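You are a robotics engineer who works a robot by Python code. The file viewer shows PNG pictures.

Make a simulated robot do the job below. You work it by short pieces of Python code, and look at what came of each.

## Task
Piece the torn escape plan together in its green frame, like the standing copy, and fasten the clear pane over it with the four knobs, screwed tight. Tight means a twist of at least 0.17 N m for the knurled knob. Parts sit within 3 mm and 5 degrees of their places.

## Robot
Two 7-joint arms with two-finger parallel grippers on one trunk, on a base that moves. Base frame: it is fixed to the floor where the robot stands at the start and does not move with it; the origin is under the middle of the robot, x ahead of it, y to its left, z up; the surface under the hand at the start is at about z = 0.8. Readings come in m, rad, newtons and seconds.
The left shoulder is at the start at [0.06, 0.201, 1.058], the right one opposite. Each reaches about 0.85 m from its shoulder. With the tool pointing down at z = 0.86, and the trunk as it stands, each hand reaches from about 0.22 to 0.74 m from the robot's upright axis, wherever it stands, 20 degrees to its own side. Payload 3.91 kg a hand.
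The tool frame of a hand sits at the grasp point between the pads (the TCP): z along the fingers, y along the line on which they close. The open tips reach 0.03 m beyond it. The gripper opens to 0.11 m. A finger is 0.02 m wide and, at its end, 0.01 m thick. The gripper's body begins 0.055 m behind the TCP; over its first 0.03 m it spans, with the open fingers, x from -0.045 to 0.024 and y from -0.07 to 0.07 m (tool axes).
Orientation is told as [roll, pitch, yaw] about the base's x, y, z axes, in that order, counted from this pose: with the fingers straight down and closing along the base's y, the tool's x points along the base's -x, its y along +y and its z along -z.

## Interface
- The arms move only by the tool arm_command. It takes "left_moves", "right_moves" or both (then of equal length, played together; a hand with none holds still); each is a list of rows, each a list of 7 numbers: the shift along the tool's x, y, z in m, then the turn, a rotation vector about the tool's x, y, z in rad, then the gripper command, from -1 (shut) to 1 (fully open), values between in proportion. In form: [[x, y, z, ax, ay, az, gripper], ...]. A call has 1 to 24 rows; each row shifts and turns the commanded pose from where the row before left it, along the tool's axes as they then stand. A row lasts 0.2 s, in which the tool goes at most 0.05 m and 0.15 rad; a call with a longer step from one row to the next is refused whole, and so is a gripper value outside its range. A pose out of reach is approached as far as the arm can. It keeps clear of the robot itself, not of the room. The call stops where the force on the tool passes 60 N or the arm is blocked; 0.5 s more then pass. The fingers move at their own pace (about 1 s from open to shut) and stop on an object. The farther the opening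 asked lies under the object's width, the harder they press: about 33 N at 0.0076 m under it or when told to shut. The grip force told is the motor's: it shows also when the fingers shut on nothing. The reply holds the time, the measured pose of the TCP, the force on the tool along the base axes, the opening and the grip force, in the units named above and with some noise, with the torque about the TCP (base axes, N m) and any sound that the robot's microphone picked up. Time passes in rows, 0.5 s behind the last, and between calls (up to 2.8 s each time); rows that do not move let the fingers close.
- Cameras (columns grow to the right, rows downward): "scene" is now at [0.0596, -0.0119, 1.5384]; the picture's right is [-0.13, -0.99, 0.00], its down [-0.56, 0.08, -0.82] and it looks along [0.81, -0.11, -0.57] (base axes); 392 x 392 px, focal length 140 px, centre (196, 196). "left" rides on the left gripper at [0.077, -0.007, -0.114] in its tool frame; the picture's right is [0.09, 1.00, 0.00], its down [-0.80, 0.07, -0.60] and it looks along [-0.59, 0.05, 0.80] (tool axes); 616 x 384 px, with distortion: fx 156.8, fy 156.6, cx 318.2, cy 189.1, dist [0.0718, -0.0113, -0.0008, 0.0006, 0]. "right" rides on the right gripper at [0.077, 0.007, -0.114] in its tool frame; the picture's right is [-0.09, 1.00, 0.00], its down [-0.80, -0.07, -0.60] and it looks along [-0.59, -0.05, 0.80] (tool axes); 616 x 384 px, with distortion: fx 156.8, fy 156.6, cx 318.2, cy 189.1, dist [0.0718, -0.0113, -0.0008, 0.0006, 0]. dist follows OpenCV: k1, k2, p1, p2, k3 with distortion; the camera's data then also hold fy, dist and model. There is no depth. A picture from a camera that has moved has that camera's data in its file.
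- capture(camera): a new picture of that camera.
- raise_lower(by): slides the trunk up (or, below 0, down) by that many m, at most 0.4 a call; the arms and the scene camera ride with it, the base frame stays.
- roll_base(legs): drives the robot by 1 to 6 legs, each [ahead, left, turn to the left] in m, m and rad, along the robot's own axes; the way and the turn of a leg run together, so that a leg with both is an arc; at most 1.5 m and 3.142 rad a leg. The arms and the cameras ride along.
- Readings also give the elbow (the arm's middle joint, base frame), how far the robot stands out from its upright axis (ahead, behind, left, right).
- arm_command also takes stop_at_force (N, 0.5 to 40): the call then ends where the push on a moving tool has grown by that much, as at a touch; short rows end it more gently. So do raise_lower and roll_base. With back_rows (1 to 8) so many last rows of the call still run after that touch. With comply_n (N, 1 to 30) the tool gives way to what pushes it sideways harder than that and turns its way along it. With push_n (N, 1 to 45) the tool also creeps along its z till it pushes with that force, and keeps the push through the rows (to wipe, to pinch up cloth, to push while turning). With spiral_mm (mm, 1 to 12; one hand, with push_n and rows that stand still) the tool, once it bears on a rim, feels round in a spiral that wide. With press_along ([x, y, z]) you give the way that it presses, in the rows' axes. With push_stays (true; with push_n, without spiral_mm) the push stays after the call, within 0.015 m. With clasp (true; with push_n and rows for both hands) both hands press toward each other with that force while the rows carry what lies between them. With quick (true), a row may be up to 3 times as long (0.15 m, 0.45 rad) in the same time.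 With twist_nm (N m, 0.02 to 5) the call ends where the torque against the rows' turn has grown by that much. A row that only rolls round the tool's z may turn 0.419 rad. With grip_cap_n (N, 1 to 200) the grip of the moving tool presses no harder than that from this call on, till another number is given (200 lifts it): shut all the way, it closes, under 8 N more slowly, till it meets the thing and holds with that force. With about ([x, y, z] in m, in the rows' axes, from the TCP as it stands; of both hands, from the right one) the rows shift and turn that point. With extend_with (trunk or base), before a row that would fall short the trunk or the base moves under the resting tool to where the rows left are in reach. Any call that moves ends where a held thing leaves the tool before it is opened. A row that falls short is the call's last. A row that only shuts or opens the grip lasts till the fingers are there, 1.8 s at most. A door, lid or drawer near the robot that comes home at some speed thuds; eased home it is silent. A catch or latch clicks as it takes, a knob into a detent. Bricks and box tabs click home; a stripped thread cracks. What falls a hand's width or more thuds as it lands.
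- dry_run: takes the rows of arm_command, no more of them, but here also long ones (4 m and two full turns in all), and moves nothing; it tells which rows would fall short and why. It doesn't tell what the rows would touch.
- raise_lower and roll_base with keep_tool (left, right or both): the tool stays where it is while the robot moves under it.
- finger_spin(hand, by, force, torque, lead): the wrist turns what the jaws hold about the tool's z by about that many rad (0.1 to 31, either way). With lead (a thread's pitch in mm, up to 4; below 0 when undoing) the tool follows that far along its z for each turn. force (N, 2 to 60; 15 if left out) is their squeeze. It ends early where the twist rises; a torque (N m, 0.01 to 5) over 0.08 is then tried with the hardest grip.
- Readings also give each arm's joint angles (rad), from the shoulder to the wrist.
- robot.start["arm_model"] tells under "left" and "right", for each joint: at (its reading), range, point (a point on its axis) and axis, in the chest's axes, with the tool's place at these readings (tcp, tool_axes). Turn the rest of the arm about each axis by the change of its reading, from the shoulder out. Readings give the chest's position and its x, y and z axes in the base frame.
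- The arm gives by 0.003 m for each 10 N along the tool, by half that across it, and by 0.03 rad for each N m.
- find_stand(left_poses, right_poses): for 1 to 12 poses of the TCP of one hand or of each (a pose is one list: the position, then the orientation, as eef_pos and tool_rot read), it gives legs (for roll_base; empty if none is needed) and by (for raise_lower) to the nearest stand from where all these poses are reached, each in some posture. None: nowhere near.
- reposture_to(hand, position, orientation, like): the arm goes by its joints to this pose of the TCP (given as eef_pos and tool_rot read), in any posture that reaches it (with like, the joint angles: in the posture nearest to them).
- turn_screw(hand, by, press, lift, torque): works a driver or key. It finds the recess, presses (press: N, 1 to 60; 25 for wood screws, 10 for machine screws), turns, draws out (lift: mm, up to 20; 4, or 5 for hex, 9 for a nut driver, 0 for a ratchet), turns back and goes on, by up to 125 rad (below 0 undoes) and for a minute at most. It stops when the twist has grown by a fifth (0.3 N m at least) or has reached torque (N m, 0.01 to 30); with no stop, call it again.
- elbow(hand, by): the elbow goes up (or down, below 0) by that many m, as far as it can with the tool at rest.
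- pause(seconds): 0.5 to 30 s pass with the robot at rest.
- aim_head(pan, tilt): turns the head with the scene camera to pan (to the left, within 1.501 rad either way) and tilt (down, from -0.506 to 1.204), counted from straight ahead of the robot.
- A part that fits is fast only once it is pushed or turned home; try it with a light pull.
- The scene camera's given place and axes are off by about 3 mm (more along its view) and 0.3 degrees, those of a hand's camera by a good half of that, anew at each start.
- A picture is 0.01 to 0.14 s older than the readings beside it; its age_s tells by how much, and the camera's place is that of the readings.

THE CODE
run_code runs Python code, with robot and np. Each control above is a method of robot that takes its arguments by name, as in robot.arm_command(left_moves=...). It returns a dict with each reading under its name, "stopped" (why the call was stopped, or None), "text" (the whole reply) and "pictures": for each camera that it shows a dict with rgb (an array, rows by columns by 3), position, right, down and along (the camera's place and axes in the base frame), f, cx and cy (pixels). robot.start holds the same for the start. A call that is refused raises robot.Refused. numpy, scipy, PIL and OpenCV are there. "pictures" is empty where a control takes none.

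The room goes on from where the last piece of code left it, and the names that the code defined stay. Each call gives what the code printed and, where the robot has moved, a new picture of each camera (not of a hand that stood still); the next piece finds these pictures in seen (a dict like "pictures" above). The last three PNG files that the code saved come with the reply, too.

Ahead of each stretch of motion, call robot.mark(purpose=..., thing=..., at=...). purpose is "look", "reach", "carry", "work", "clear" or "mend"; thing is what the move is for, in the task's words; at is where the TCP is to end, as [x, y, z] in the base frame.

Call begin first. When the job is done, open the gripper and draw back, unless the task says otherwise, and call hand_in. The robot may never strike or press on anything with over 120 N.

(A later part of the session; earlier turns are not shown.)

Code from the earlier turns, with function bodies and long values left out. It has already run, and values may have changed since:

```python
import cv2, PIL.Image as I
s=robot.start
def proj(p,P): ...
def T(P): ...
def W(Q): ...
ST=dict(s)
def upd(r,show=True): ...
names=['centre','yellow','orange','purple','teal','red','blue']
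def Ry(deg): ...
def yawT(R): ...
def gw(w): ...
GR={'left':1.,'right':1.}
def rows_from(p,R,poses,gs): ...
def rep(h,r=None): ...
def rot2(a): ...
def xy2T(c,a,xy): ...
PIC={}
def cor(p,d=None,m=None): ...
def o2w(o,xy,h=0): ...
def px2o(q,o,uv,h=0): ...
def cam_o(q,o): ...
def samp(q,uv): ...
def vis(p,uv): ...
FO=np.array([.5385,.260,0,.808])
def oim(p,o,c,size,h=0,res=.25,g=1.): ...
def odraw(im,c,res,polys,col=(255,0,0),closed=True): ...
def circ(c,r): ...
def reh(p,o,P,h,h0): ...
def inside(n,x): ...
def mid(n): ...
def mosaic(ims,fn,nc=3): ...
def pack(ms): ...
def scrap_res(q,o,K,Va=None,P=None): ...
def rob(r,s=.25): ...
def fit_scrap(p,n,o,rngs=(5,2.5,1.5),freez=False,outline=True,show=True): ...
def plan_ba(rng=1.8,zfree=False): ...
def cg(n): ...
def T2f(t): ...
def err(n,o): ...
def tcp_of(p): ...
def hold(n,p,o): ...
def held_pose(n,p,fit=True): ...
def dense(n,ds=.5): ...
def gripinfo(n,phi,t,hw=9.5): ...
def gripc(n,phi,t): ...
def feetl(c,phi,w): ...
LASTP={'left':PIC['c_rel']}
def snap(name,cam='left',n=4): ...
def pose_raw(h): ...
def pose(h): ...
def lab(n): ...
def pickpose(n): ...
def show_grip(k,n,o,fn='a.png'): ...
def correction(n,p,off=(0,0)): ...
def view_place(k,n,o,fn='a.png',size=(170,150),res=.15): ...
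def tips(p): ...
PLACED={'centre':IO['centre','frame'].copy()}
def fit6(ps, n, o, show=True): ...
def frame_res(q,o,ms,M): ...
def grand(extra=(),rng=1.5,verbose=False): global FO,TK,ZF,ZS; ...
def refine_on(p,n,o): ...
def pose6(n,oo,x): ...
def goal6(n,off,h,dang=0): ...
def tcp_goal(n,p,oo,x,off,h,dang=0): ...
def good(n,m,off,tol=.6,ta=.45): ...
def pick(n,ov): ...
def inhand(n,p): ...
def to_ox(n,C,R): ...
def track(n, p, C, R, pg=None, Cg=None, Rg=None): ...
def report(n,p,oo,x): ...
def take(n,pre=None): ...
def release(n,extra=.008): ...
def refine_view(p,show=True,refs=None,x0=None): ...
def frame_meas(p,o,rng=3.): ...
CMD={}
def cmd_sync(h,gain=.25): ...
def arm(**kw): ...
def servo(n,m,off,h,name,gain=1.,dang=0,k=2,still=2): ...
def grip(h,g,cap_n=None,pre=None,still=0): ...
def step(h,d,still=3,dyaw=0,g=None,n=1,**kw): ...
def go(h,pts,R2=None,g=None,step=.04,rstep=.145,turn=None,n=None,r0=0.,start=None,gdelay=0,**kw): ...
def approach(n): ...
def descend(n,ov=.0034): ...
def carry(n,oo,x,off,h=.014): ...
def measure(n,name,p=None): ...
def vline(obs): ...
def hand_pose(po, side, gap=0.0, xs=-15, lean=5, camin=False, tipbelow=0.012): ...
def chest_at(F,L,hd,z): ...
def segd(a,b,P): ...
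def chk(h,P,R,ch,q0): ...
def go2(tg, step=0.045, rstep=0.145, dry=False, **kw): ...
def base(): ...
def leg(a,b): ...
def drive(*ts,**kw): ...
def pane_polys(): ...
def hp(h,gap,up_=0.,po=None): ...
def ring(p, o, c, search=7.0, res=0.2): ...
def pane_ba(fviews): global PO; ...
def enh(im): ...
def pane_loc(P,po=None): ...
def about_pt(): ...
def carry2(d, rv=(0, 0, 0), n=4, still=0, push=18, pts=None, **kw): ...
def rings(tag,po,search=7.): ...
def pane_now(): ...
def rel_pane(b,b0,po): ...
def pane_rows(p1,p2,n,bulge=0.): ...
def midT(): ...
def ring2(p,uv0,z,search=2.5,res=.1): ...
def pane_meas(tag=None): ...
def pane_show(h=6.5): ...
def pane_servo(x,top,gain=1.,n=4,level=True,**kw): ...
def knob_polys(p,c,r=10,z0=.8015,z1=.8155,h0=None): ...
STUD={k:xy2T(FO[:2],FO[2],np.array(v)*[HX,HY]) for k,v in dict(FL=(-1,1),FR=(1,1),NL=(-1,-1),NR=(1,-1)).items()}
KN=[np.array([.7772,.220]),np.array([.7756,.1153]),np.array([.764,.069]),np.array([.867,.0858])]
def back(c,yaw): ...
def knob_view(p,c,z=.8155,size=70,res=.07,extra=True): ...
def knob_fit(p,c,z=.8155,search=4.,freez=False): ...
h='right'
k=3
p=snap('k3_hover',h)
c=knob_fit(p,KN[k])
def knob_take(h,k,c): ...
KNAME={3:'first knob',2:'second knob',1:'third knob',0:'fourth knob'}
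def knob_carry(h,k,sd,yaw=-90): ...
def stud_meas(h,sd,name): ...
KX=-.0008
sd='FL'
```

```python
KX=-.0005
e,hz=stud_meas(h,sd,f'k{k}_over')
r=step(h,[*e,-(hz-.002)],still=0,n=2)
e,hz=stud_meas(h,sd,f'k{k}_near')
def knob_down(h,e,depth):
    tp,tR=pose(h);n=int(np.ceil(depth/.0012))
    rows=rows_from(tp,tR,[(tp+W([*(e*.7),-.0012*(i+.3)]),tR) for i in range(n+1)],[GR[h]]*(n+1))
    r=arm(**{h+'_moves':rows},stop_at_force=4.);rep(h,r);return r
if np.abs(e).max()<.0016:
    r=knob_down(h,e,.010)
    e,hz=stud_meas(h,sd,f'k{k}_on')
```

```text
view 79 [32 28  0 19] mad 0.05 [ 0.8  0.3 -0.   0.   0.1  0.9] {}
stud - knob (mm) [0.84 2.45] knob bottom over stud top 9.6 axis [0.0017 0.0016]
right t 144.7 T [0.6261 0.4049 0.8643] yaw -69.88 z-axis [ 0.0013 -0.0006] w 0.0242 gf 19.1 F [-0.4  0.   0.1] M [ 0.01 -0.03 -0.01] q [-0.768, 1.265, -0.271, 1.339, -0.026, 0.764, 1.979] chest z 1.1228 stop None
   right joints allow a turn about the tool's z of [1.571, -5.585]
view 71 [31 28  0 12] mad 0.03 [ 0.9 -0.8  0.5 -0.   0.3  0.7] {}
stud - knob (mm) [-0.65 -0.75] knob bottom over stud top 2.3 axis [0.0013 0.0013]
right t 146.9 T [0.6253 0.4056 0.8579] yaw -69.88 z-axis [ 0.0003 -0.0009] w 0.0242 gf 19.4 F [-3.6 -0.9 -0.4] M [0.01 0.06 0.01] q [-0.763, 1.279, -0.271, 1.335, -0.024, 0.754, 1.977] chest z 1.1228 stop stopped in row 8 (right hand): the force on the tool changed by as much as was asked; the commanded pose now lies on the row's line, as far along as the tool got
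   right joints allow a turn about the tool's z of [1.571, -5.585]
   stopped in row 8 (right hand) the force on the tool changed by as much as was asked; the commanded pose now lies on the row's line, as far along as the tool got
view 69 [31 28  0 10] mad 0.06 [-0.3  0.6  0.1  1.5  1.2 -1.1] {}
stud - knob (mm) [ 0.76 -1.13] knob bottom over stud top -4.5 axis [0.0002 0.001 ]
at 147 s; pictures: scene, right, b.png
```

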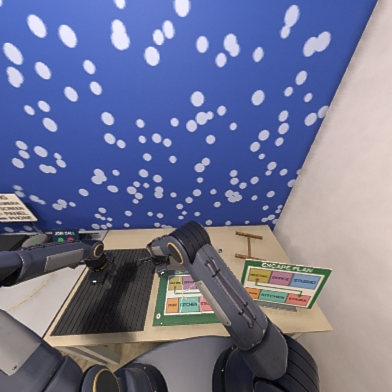

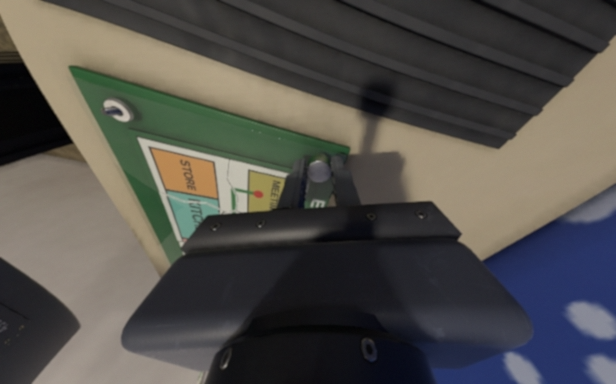

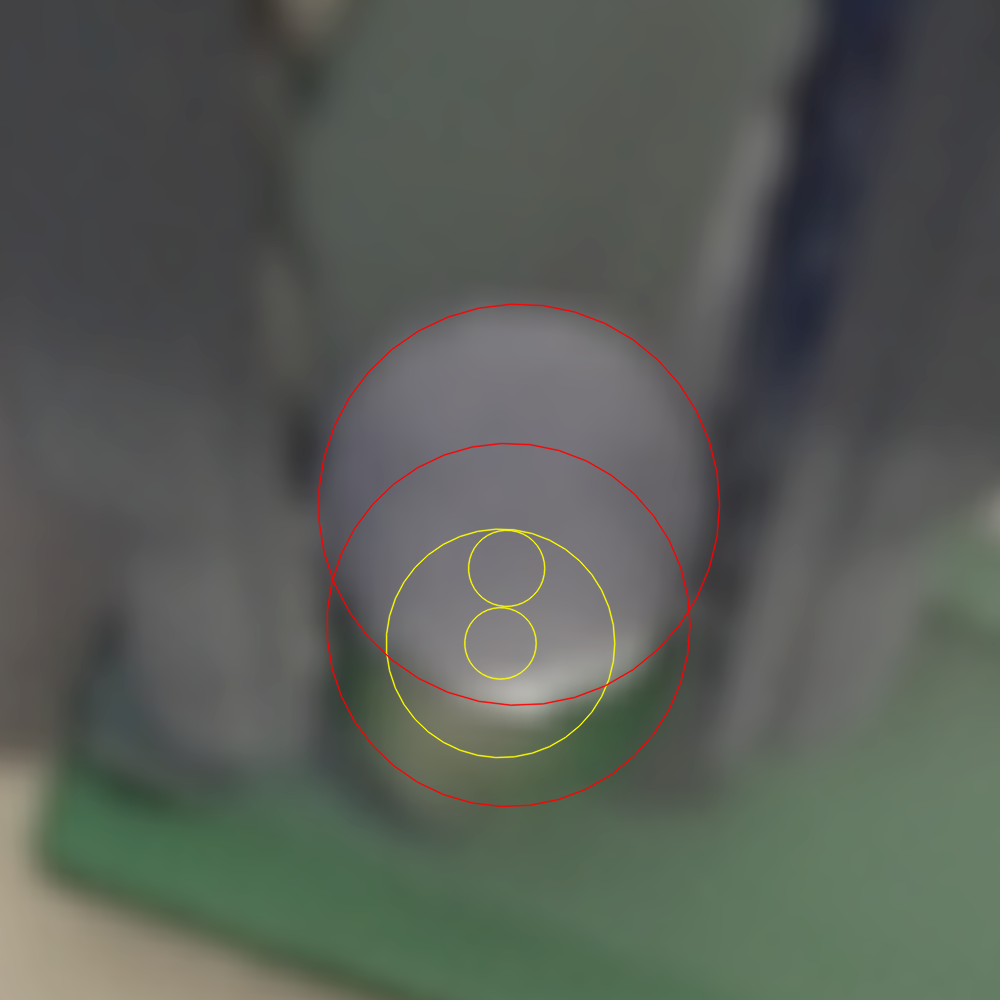

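```python
robot.mark(purpose='work',thing=KNAME[k],at=W([*STUD[sd],.853]).tolist())
r=step(h,[-.0005,-.0002,-.0009],still=3)
def spin(h,by,**kw):
    r=upd(robot.finger_spin(hand=h,by=by,**kw),False);CMD.pop(h,None);cmd_sync(h);GR[h]=gw(r[h+'_grip_width']);rep(h,r);return r
if r[h+'_mean force'][2]>.8:
    r=spin(h,6.3,lead=.8,torque=.25);print(r['text'])
    e,hz=stud_meas(h,sd,f'k{k}_s1')
```

```text
right t 147.8 T [0.6253 0.4055 0.8579] yaw -69.88 z-axis [0.0006 0.0013] w 0.0242 gf 19.5 F [0.7 2.3 1.6] M [0.02 0.04 0.02] q [-0.763, 1.278, -0.271, 1.339, -0.024, 0.75, 1.977] chest z 1.1229 stop None
   left_mean force [-0.05, -0.28, 0.03]
   right_mean force [1.05, 2.4, 1.52]
   right joints allow a turn about the tool's z of [1.571, -5.585]
right t 164.8 T [0.6253 0.4027 0.8565] yaw -70.97 z-axis [-0.0044 -0.0026] w 0.0384 gf 0.0 F [ 0.3 -0.1 -0.2] M [-0.01  0.02  0.01] q [-0.836, 1.309, -0.396, 1.33, 0.164, 0.766, 1.876] chest z 1.1235 stop None
   left_mean force [0.29, 0.08, 0.33]
   right_mean force [-0.7, 0.2, -0.55]
   fingers rolled 6.301
   strokes 3
clock: 164.8
left_eef_pos: [0.7685, 0.3296, 0.9475]
left_tool_rot: [0.0, 0.0, -2.002]
left_contact_force: [-0.3, 0.4, -0.8]
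left_mean force: [0.29, 0.08, 0.33]
left_wrist_torque: [-0.03, 0.02, -0.02]
left_grip_width: 0.0445
left_gripper_force: 0.0
left_joint angles: [0.559, 0.501, 0.332, 1.902, -0.724, 0.799, -1.407]
left_elbow: [0.5794, 0.4515, 1.3727]
right_eef_pos: [0.7362, 0.1058, 0.8565]
right_tool_rot: [-0.005, -0.001, -1.668]
right_contact_force: [0.2, -0.2, -0.2]
right_mean force: [-0.7, 0.2, -0.55]
right_wrist_torque: [0.0, 0.02, 0.01]
right_grip_width: 0.0384
right_gripper_force: 0.0
right_joint angles: [-0.836, 1.309, -0.396, 1.33, 0.164, 0.766, 1.876]
right_elbow: [0.5279, 0.0617, 1.2875]
trunk travel left (down, up): [-0.567, 0.023]
robot x, y, heading: [0.2608, 0.1581, -0.346]
stands out: [0.524, 0.287, 0.457, 0.297]
chest position: [0.2676, 0.1585, 1.1235]
chest axes: [[0.9411, -0.3381, -0.002], [0.3381, 0.9411, -0.0014], [0.0024, 0.0007, 1.0]]
head pan, tilt: [-0.133, 0.604]
fingers rolled: 6.301
strokes: 3
view 73 [30 28  0 15] mad 0.05 [-0.8 -0.  -0.4  0.2 -0.4 -0.2] {}
stud - knob (mm) [0.01 0.27] knob bottom over stud top -5.3 axis [-0.0033 -0.0034]
at 165 s; pictures: scene, right, b.png
```

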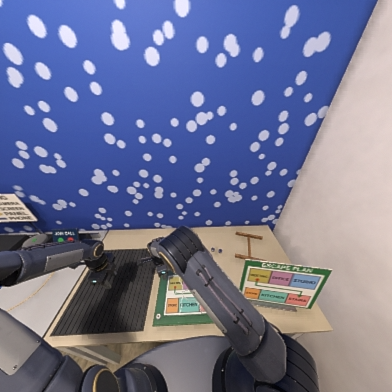

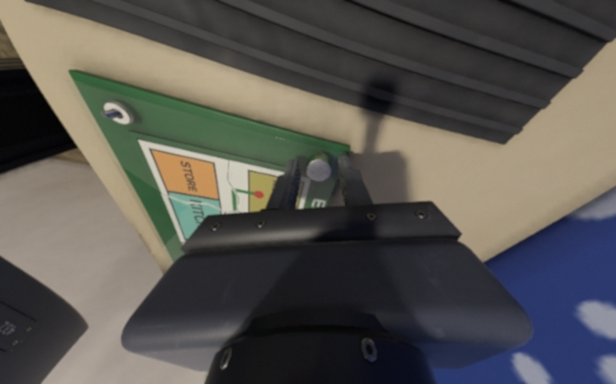

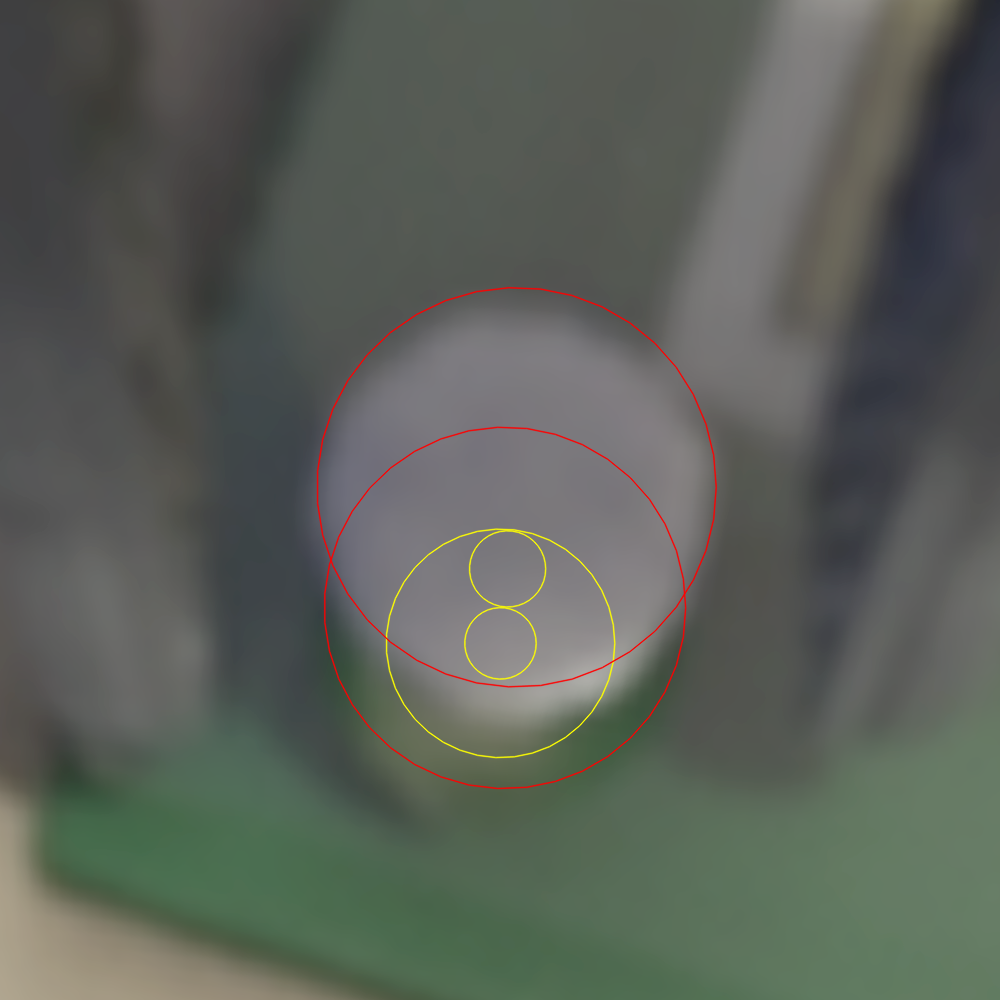

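```python
def knob_h(p,sd,fn='a.png'):
    q=cor(p);a=np.arange(0,2*np.pi,.08);nn=np.stack([np.cos(a),np.sin(a)],-1);res=[]
    for hh in np.arange(9,22,.1):
        o=np.array([*STUD[sd],0,FO[3]+.0095+hh/1000]);uv=proj(q,o2w(o,nn[None]*(12.4+np.array([-.7,.7]))[:,None,None]));v=np.log(samp(q,uv)+10);d=v[0]-v[1]
        res.append(((np.clip(d[:,2],-.1,.35)*vis(p,uv).all(0)).sum(),hh))
    hh=max(res)[1];o=np.array([*STUD[sd],yawT(tcp_of(p)[1]),FO[3]+.0095+hh/1000])
    im=odraw(oim(p,o,[0,0],(50,50),0,.1,.7),[0,0],.1,[circ([0,0],12.4),reh(p,o,circ([0,0],12.4),-hh,0)]);print('knob top over pane %.1f'%hh);return im
r=spin(h,12.6,lead=.8,torque=.25)
p=snap(f'k{k}_s2',h);refine_view(p,refs=[])
mosaic([knob_h(PIC[f'k{k}_{j}'],sd) for j in('on','s1','s2')],'a.png')
```

```text
right t 197.5 T [0.6257 0.4039 0.8559] yaw -72.91 z-axis [-0.0113  0.0028] w 0.0384 gf 0.0 F [ 0.3  0.  -0.6] M [0.02 0.03 0.  ] q [-0.873, 1.328, -0.466, 1.328, 0.278, 0.778, 1.833] chest z 1.1235 stop None
   left_mean force [-0.08, -0.4, 0.09]
   right_mean force [0.21, -0.07, 0.2]
   fingers rolled 12.601
   strokes 5
view 68 [27 28  0 13] mad 0.04 [-0.2 -0.2 -0.2  0.9  0.4 -0.6] {}
knob top over pane 16.4
knob top over pane 15.8
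knob top over pane 13.4
at 198 s; pictures: scene, a.png
```

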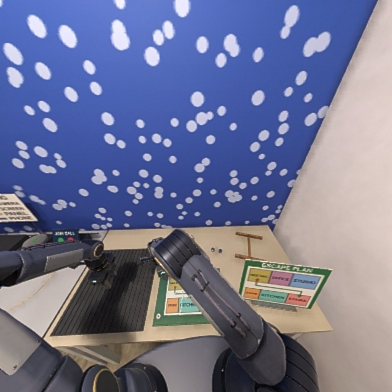

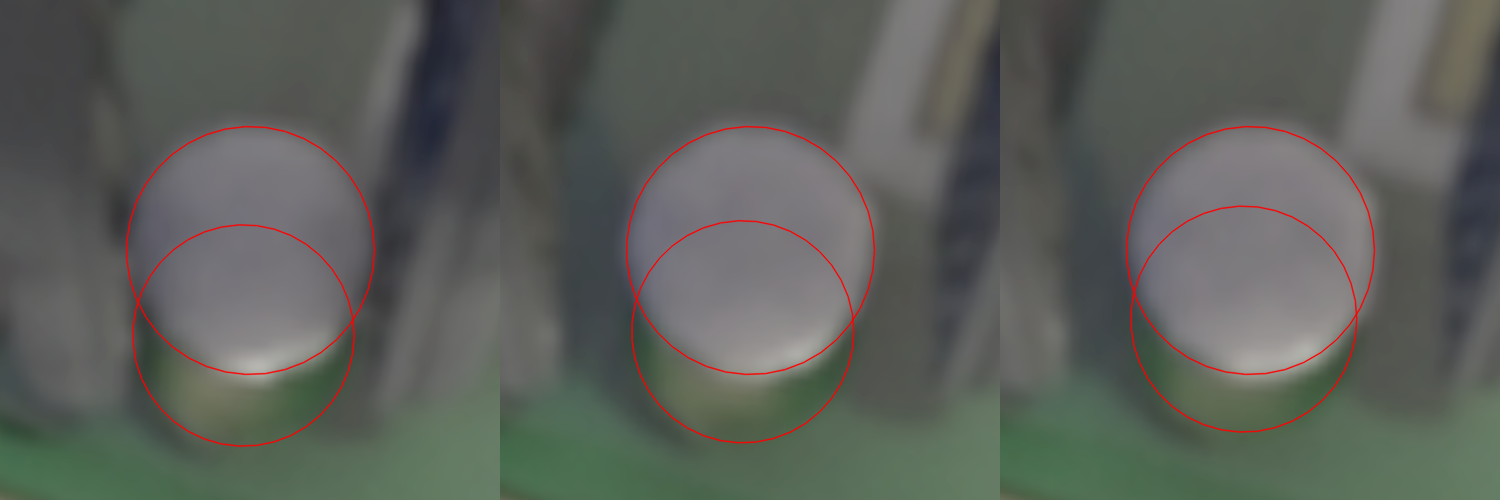

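```python
r=spin(h,19.,lead=1.,torque=.25);print(r['text'][r['text'].find('head pan'):])
p=snap(f'k{k}_s3',h);refine_view(p,refs=[])
mosaic([knob_h(p,sd)],'a.png',1)
```

```text
right t 253.6 T [0.6261 0.4032 0.857 ] yaw -81.28 z-axis [-0.0097 -0.0025] w 0.0381 gf 0.0 F [-0.5 -0.1  0.5] M [-0.    0.01  0.02] q [-0.904, 1.342, -0.518, 1.33, 0.349, 0.792, 1.932] chest z 1.1235 stop None
   left_mean force [0.21, 0.03, -0.17]
   right_mean force [0.12, -0.24, -0.32]
   fingers rolled 19.007
   strokes 7
head pan, tilt: [-0.133, 0.604]
fingers rolled: 19.007
strokes: 7
view 60 [19 28  0 13] mad 0.04 [-0.2 -0.5 -0.4  0.6  0.  -0.6] {}
knob top over pane 13.5
at 254 s; pictures: scene, right, a.png
```

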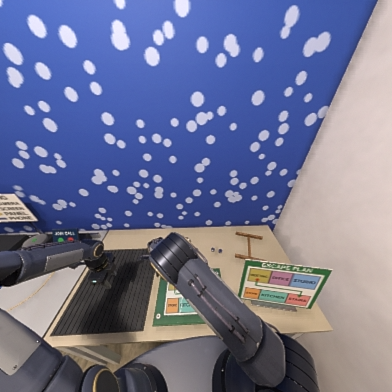

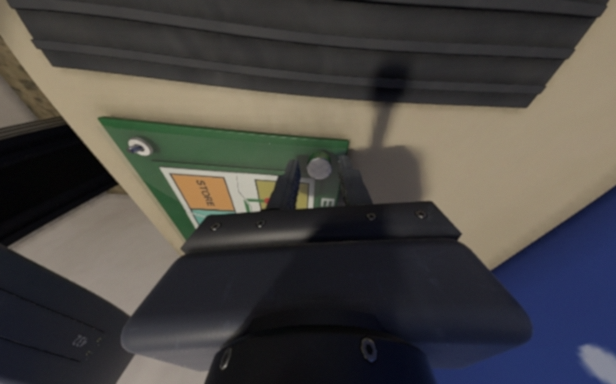

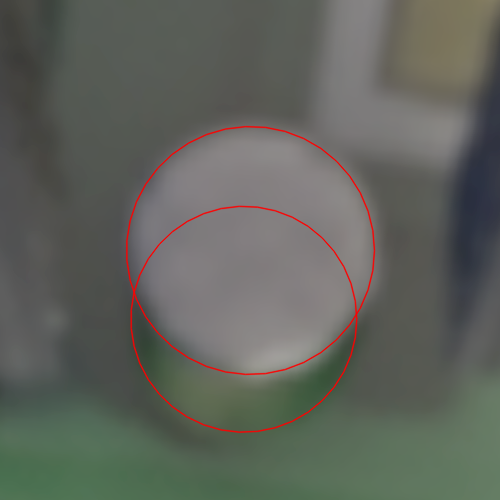

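```python
r=grip(h,-1,200,pre=[0,0,-.003],still=1)
def twist(h,n,a=.05,nm=.26,still=0):
    r=arm(**{h+'_moves':[[0,0,0,0,0,a,-1]]*n+[[0,0,0,0,0,0,-1]]*still},twist_nm=nm);rep(h,r);return r
r=twist(h,6,.04,.24)
```

```text
right t 254.7 T [0.6272 0.4032 0.8539] yaw -81.28 z-axis [-0.0097 -0.0025] w 0.0238 gf 33.4 F [ 1.3  0.5 -0.5] M [ 0.01  0.02 -0.02] q [-0.901, 1.351, -0.517, 1.325, 0.351, 0.789, 1.932] chest z 1.1235 stop None
   left_mean force [-0.34, -0.29, 0.41]
   right_mean force [0.96, -0.47, -0.18]
   right joints allow a turn about the tool's z of [1.396, -5.76]
right t 255.6 T [0.6272 0.4034 0.854 ] yaw -82.72 z-axis [-0.0085 -0.0041] w 0.0238 gf 32.9 F [-0.4 -0.8 -0.1] M [ 0.03 -0.16 -0.22] q [-0.906, 1.353, -0.524, 1.323, 0.36, 0.791, 1.957] chest z 1.1235 stop stopped in row 3 (right hand): the torque grew by the amount asked; the commanded pose is now the measured one
   right joints allow a turn about the tool's z of [1.396, -5.76]
   stopped in row 3 (right hand) the torque grew by the amount asked; the commanded pose is now the measured one
at 256 s; pictures: scene, right
```

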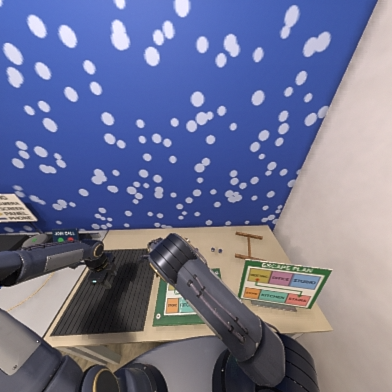

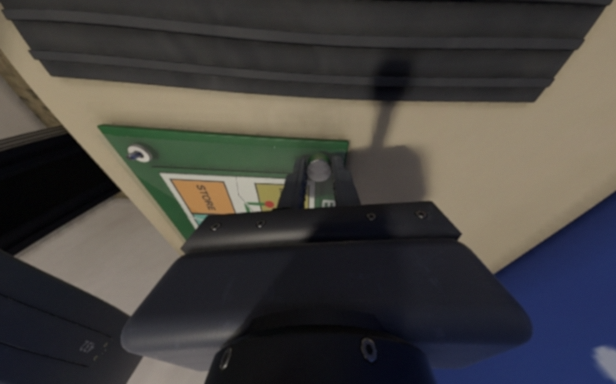

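```python
def nudge(h,a,still=1):
    r=arm(**{h+'_moves':[[0,0,0,0,0,a,-1]]+[[0,0,0,0,0,0,-1]]*still})
    ex={k:v for k,v in r.items() if k not in s and k!='pictures' and 'mean' not in k and 'allow' not in k}
    print('yaw %.2f'%yawT(pose_raw(h)[1]),'M',T(r[h+'_wrist_torque']).round(2),'F',T(r[h+'_contact_force']).round(1),'w',r[h+'_grip_width'],'q7',r[h+'_joint angles'][6],r['stopped'],ex);return r[h+'_wrist_torque'][2]
mz=nudge(h,.016)
for i in range(4):
    if mz>=.24:break
    mz=nudge(h,.006)
```

```text
yaw -82.72 M [ 0.01 -0.03  0.25] F [ 0.2 -0.2  2.1] w 0.0238 q7 1.957 None {}
at 256 s; pictures: scene
```

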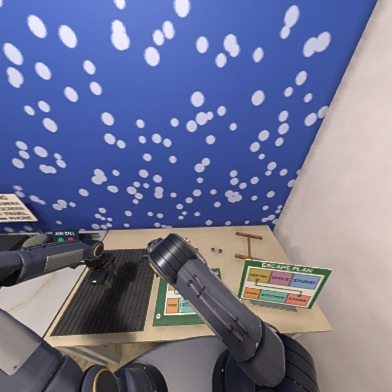

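```python
def knob_next(h,k,kprev):
    t=T(pose_raw(h)[0])
    robot.mark(purpose='clear',thing=KNAME[kprev],at=W([*t[:2],.9]).tolist())
    grip(h,gw(.04))
    robot.mark(purpose='reach',thing=KNAME[k],at=W([*KN[k],.834]).tolist())
    r=go(h,[W([*t[:2],.91]),W([*KN[k],.905]),W([*KN[k],.856])],Ry(-90),r0=.1)
    p=snap(f'k{k}_hover',h)
    try:refine_view(p,refs=[])
    except Exception as e:p['d']=np.zeros(6)
    c=knob_fit(p,KN[k]);I.fromarray(knob_view(p,c)).save('a.png');print(c,T(tcp_of(p)[0]));return c
k=2;c=knob_next(h,k,3)
```

```text
right t 256.8 T [0.6268 0.403  0.8528] yaw -83.23 z-axis [-0.0123 -0.0065] w 0.04 gf 0.1 F [-1.  -0.2  0.1] M [ 0.04  0.04 -0.02] q [-0.906, 1.356, -0.525, 1.321, 0.361, 0.792, 1.965] chest z 1.1234 stop None
   left_mean force [0.12, 0.1, 0.18]
   right_mean force [0.43, -0.31, 1.22]
   right joints allow a turn about the tool's z of [1.396, -5.76]
right t 259.9 T [0.7655 0.0694 0.8562] yaw -89.36 z-axis [-0.003  0.001] w 0.04 gf 0.1 F [-0.4  0.1  0.5] M [-0.02  0.    0.01] q [-0.234, 1.131, -0.604, 1.304, 0.269, 0.787, 1.408] chest z 1.1231 stop None
   right joints allow a turn about the tool's z of [1.92, -5.236]
view 41 [24  1  0 16] mad 0.13 [-0.3 -0.5 -0.5  0.2  0.3 -1.6] {}
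knob shift [-0.6 -0.6 12.4]
[0.7634 0.0696] [0.7652 0.0686 0.8569]
at 260 s; pictures: scene, right, a.png
```

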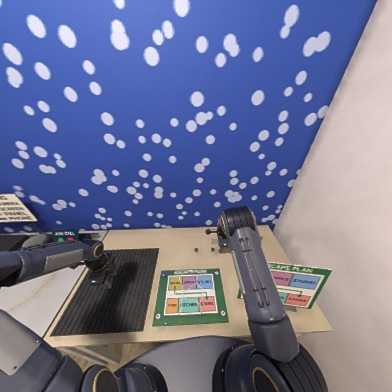

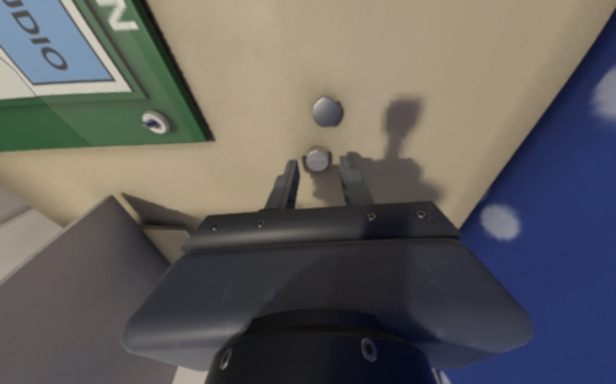

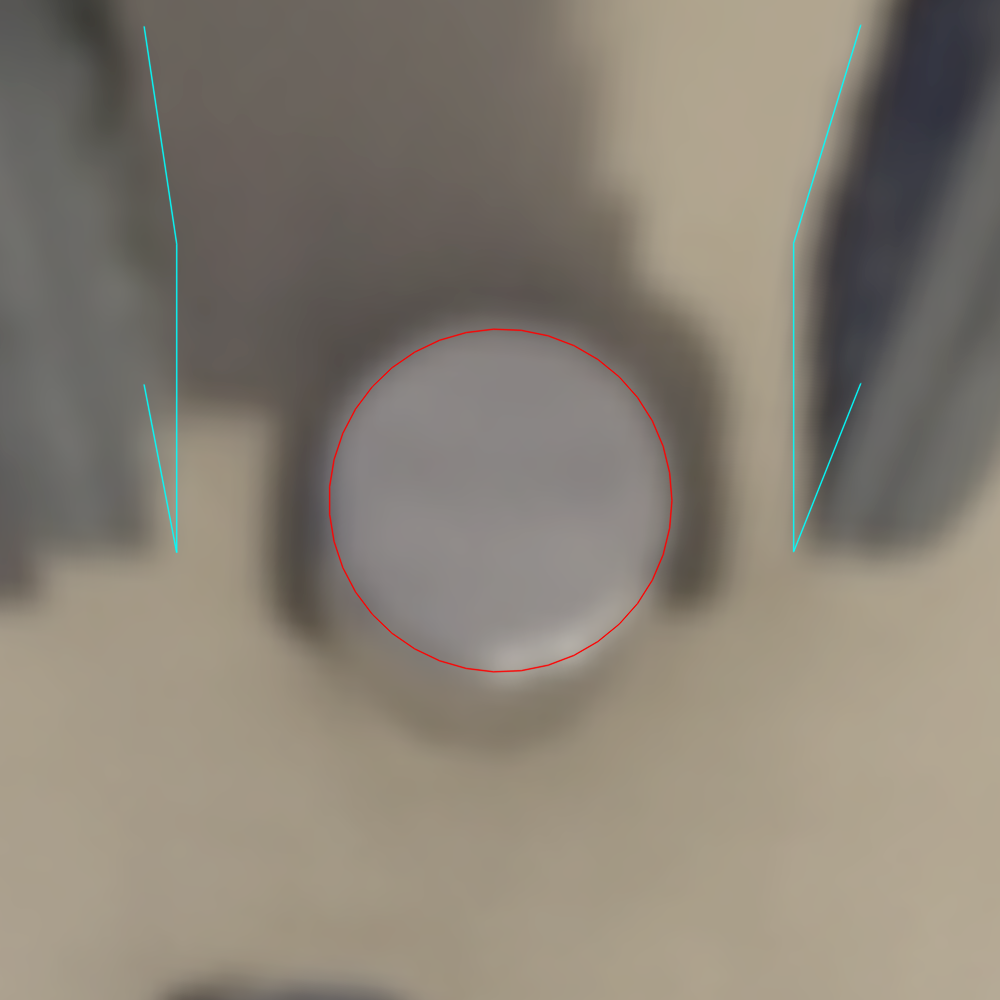

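```python
def knob_take(h,k,c):
    r=go(h,[W([*c,.8345])],Ry(-90),n=3,start=tcp_of(LASTP[h]))
    p=snap(f'k{k}_low',h)
    try:refine_view(p,refs=[])
    except Exception as e:p['d']=np.zeros(6)
    c=knob_fit(p,c);t=T(tcp_of(p)[0]);e=c-t[:2];print('off',e*1000,t[2])
    r=grip(h,-1,200,pre=[e[0]*.7,e[1]*.7,0] if abs(e[1])>.0009 or abs(e[0])>.002 else None)
    p=snap(f'k{k}_grip',h)
    try:refine_view(p,refs=[])
    except Exception as e:p['d']=np.zeros(6)
    tp,tR=tcp_of(p);c=knob_fit(p,T(tp)[:2],search=1.5);I.fromarray(knob_view(p,c)).save('a.png')
    kt=tR.T@(W([*c,.8155])-tp);print('knob top in tool',kt*1000);return kt
def stud_meas(h,sd,name):
    p=snap(name,h);refine_view(p,refs=[]);tp,tR=tcp_of(p);kb=T(tp+tR@[KX,0,KZ]);e=STUD[sd]-kb[:2]
    print('stud - knob (mm)',(e*1000).round(2),'knob bottom over stud top %.1f'%((kb[2]-FO[3]-.019)*1000),'axis',T(tR[:,2])[:2])
    o=np.array([*STUD[sd],yawT(tR),FO[3]+.0095]);im=oim(p,o,[0,10],(70,70),0,.07,.7);kc=np.array([-(kb[1]-o[1]),kb[0]-o[0]])@rot2(o[2])*1000;hb=(kb[2]-o[3])*1000
    odraw(im,[0,10],.07,[circ([0,0],8),reh(p,o,circ([0,0],9.2),-3,0),reh(p,o,circ([0,0],2.5),9.5,0)],(255,255,0));odraw(im,[0,10],.07,[reh(p,o,circ(kc,12.3),hb,0),reh(p,o,circ(kc,12.3),hb+14,0)]);I.fromarray(im).save('b.png');return e,kb[2]-FO[3]-.019
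_fm2=frame_meas
def frame_meas(p,o,rng=3.):
    ms=_fm2(p,o,rng);return ms[ms[:,0]<3] if p['st']['clock']>131 else ms
kt=knob_take(h,k,c);KX,KZ=kt[0],kt[2]+.014;sd='FR'
if .022<ST[h+'_grip_width']<.026: e,hz=knob_carry(h,k,sd,-150)
```

```text
right t 261.5 T [0.7631 0.072  0.8335] yaw -90.51 z-axis [ 0.006  -0.0021] w 0.04 gf 0.0 F [ 0.6 -0.2  0.8] M [-0.01 -0.04  0.  ] q [-0.222, 1.175, -0.593, 1.306, 0.284, 0.733, 1.422] chest z 1.1231 stop None
   right joints allow a turn about the tool's z of [1.92, -5.236]
view 32 [21 11] mad 0.11 [-1.9  0.3 -1.2  0.2 -0.4 -1.8] {}
knob shift [ 0.2 -2.  12.6]
off [ 0.5615 -2.5723] 0.8347595697486727
right t 262.6 T [0.7638 0.0706 0.833 ] yaw -90.51 z-axis [ 0.004 -0.004] w 0.0235 gf 32.8 F [-0.7 -0.4  0.3] M [ 0.01  0.   -0.03] q [-0.22, 1.175, -0.593, 1.302, 0.284, 0.738, 1.421] chest z 1.1231 stop None
   right joints allow a turn about the tool's z of [1.92, -5.236]
view 20 [20] mad 0.20 [ 0.   0.1  0.1 -0.1  0.5 -1.6] {}
knob shift [-0.1  0.2 12.6]
knob top in tool [ 0.1698  0.1347 17.5116]
right t 265.8 T [0.6258 0.118  0.872 ] yaw -149.52 z-axis [-0.0016 -0.0032] w 0.0234 gf 33.0 F [ 0.2 -0.1 -1.2] M [-0.02 -0.02 -0.02] q [-0.62, 1.021, -0.796, 1.895, 0.639, 0.531, 2.234] chest z 1.1231 stop None
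   right joints allow a turn about the tool's z of [1.222, -6.283]
view 47 [27 20] mad 0.16 [-1.5  1.8  2.9  0.2  0.1  0.9] {}
stud - knob (mm) [ 2.58 -0.72] knob bottom over stud top 11.7 axis [-0.0006 -0.0027]
at 266 s; pictures: scene, right, a.png, b.png
```

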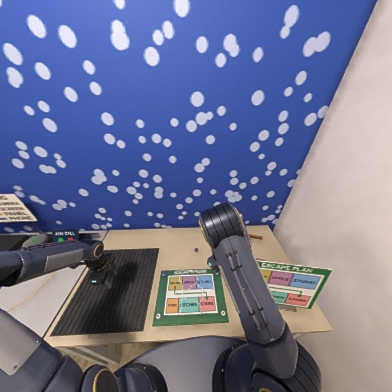

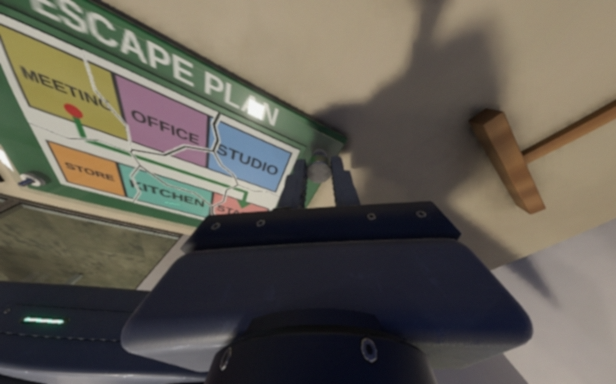

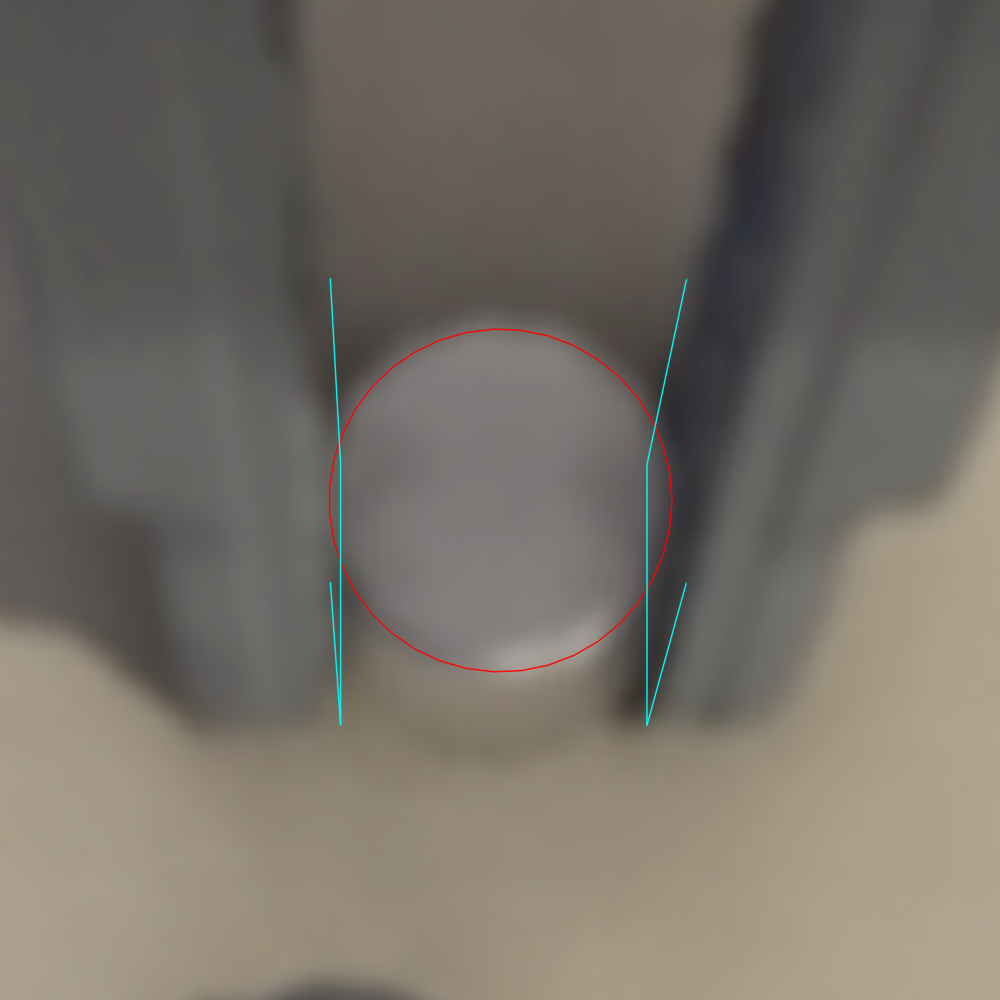

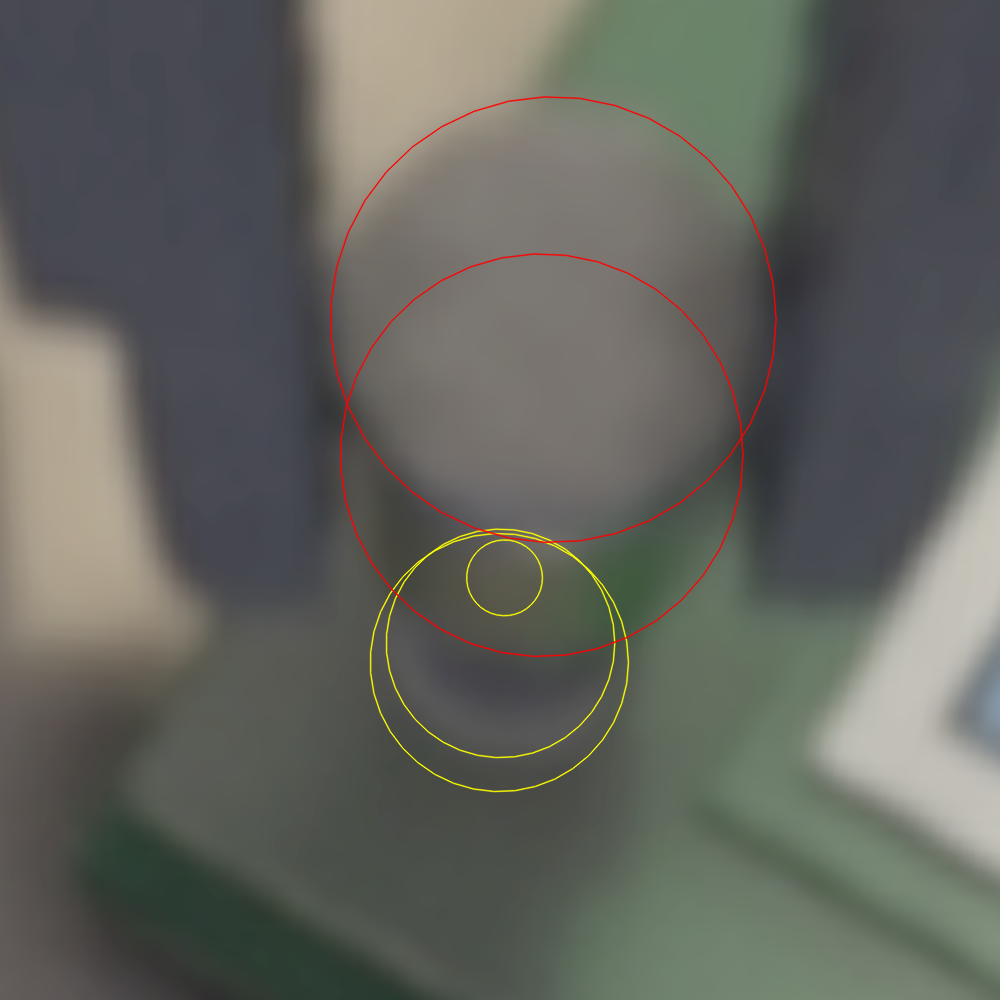

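```python
import inspect
print(pose_raw('right'))
print(names, list(PLACED.keys()) if hasattr(PLACED,'keys') else PLACED)
```

```text
(array([ 0.6181, -0.1532,  0.872 ]), array([[ 0.9947,  0.1024, -0.0028],
       [ 0.1024, -0.9947, -0.0023],
       [-0.003 ,  0.002 , -1.    ]]))
['centre', 'yellow', 'orange', 'purple', 'teal', 'red', 'blue'] ['centre', 'yellow', 'orange', 'purple', 'blue', 'teal', 'red']
at 266 s; pictures: none, as the robot has not moved
```

```python
for i in range(2):
    p=snap(f'k2_over{i}',h)
    for refs in ([],names):
        refine_view(p,refs=refs);tp,tR=tcp_of(p);kb=T(tp+tR@[KX,0,KZ]);e=STUD[sd]-kb[:2]
        print('  e',(e*1000).round(2),'hz %.1f'%((kb[2]-FO[3]-.019)*1000),'tcp',T(tp))
o=np.array([*STUD[sd],yawT(tR),FO[3]+.0095]);im=oim(p,o,[0,10],(70,70),0,.07,.7);kc=np.array([-(kb[1]-o[1]),kb[0]-o[0]])@rot2(o[2])*1000;hb=(kb[2]-o[3])*1000
odraw(im,[0,10],.07,[circ([0,0],8),reh(p,o,circ([0,0],9.2),-3,0),reh(p,o,circ([0,0],2.5),9.5,0)],(255,255,0));odraw(im,[0,10],.07,[reh(p,o,circ(kc,12.3),hb,0),reh(p,o,circ(kc,12.3),hb+14,0)]);I.fromarray(im).save('b.png')
I.fromarray(p['rgb']).resize((1848,1152),I.BICUBIC).save('a.png')
print({k:(v['d']*1000).round(1) for k,v in PIC.items() if k.startswith('k') and 'd' in v})
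```

```text
view 47 [27 20] mad 0.15 [-1.5  1.8  2.9  0.2  0.1  0.9] {}
  e [ 2.58 -0.73] hz 11.7 tcp [0.622  0.1179 0.8721]
view 27 [27] mad 0.26 [ 0.1 -0.1  0.6 -0.2  1.1 -2.5] {'centre': 0.06, 'yellow': 0.1, 'orange': 0.17, 'purple': 0.19, 'teal': 0.05, 'red': 0.18, 'blue': 0.08}
  e [-0.7  -0.43] hz 12.4 tcp [0.6253 0.1176 0.8728]
view 47 [27 20] mad 0.17 [-1.5  1.8  2.9  0.2  0.1  0.9] {}
  e [ 2.58 -0.72] hz 11.7 tcp [0.622  0.1179 0.8721]
view 27 [27] mad 0.26 [ 0.1 -0.1  0.6 -0.2  1.  -2.5] {'centre': 0.06, 'yellow': 0.1, 'orange': 0.17, 'purple': 0.19, 'teal': 0.05, 'red': 0.18, 'blue': 0.09}
  e [-0.7  -0.44] hz 12.4 tcp [0.6253 0.1176 0.8728]
{'k_pre': array([-0.6, -0.3,  1. ,  0.1,  0.9, -0.1]), 'k3_over': array([ 0.8,  0.3, -0. ,  0. ,  0.1,  0.9]), 'k3_near': array([ 0.9, -0.8,  0.5, -0. ,  0.3,  0.7]), 'k3_on': array([-0.3,  0.6,  0.1,  1.5,  1.2, -1.1]), 'k3_s1': array([-0.8, -0. , -0.4,  0.2, -0.4, -0.2]), 'k3_s2': array([-0.2, -0.2, -0.2,  0.9,  0.4, -0.6]), 'k3_s3': array([-0.2, -0.5, -0.4,  0.6,  0. , -0.6]), 'k2_hover': array([-0.3, -0.5, -0.5,  0.2,  0.3, -1.6]), 'k2_low': array([-1.9,  0.3, -1.2,  0.2, -0.4, -1.8]), 'k2_grip': array([ 0. ,  0.1,  0.1, -0.1,  0.5, -1.6]), 'k2_over': array([-1.5,  1.8,  2.9,  0.2,  0.1,  0.9]), 'k2_over0': array([ 0.1, -0.1,  0.6, -0.2,  1.1, -2.5]), 'k2_over1': array([ 0.1, -0.1,  0.6, -0.2,  1. , -2.5])}
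at 266 s; pictures: b.png, a.png
```

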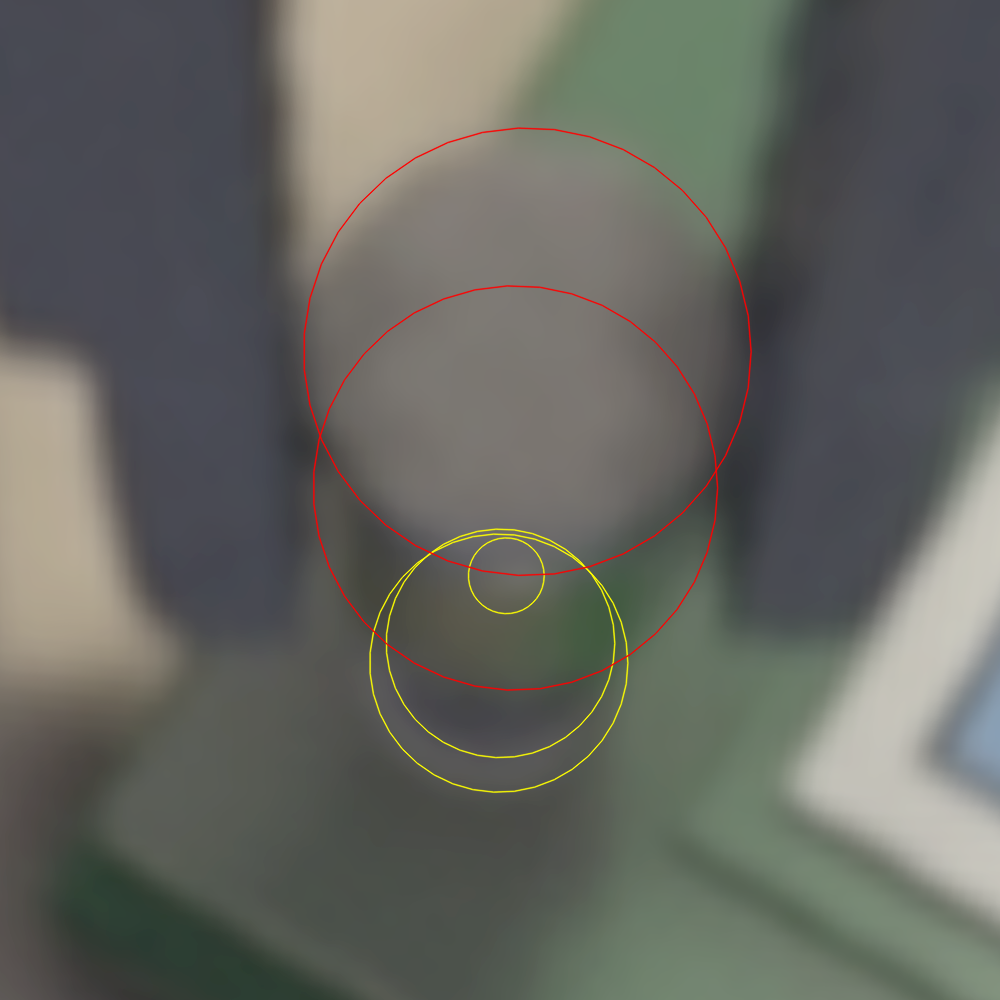

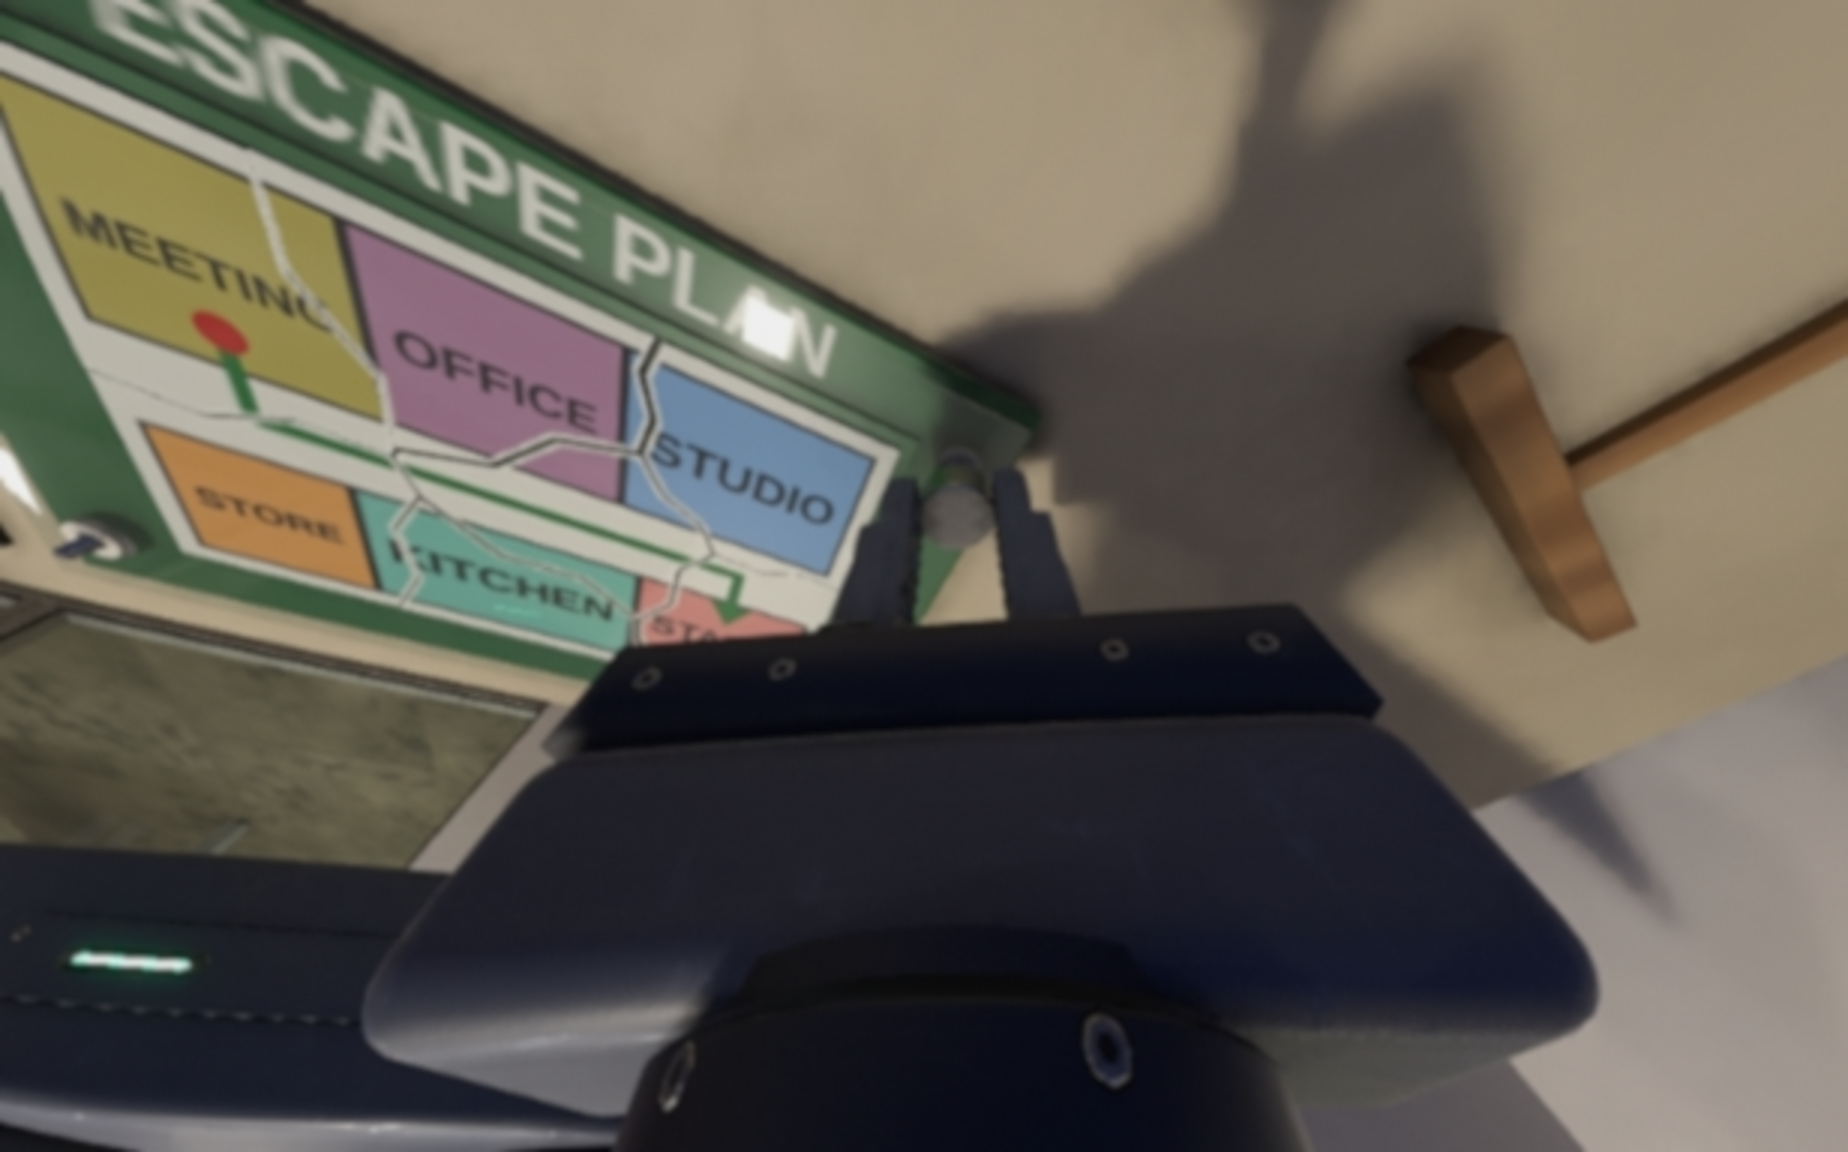

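```python
def stud_meas(h,sd,name):
    p=snap(name,h);refine_view(p,refs=names);tp,tR=tcp_of(p);kb=T(tp+tR@[KX,0,KZ]);e=STUD[sd]-kb[:2]
    print('stud - knob (mm)',(e*1000).round(2),'knob bottom over stud top %.1f'%((kb[2]-FO[3]-.019)*1000),'axis',T(tR[:,2])[:2])
    o=np.array([*STUD[sd],yawT(tR),FO[3]+.0095]);im=oim(p,o,[0,10],(70,70),0,.07,.7);kc=np.array([-(kb[1]-o[1]),kb[0]-o[0]])@rot2(o[2])*1000;hb=(kb[2]-o[3])*1000
    odraw(im,[0,10],.07,[circ([0,0],8),reh(p,o,circ([0,0],9.2),-3,0),reh(p,o,circ([0,0],2.5),9.5,0)],(255,255,0));odraw(im,[0,10],.07,[reh(p,o,circ(kc,12.3),hb,0),reh(p,o,circ(kc,12.3),hb+14,0)]);I.fromarray(im).save('b.png');return e,kb[2]-FO[3]-.019
e=np.array([-.0007,-.00044]);hz=.0120
step(h,[*e,-(hz-.002)],still=0,n=2)
e,hz=stud_meas(h,sd,'k2_near')
```

```text
right t 266.6 T [0.6246 0.1169 0.8614] yaw -149.52 z-axis [-0.0016 -0.0032] w 0.0234 gf 32.8 F [-0.6  0.7 -0.8] M [ 0.04 -0.    0.04] q [-0.595, 1.04, -0.773, 1.892, 0.653, 0.504, 2.22] chest z 1.1231 stop None
   right joints allow a turn about the tool's z of [1.222, -6.283]
view 25 [25] mad 0.24 [-0.4 -1.8  0.4 -0.3  0.3 -1.9] {'centre': 0.06, 'yellow': 0.07, 'orange': 0.2, 'purple': 0.24, 'teal': 0.04, 'red': 0.21, 'blue': 0.05}
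stud - knob (mm) [0.21 0.38] knob bottom over stud top 1.4 axis [-0.0015 -0.0014]
at 267 s; pictures: scene, right, b.png
```

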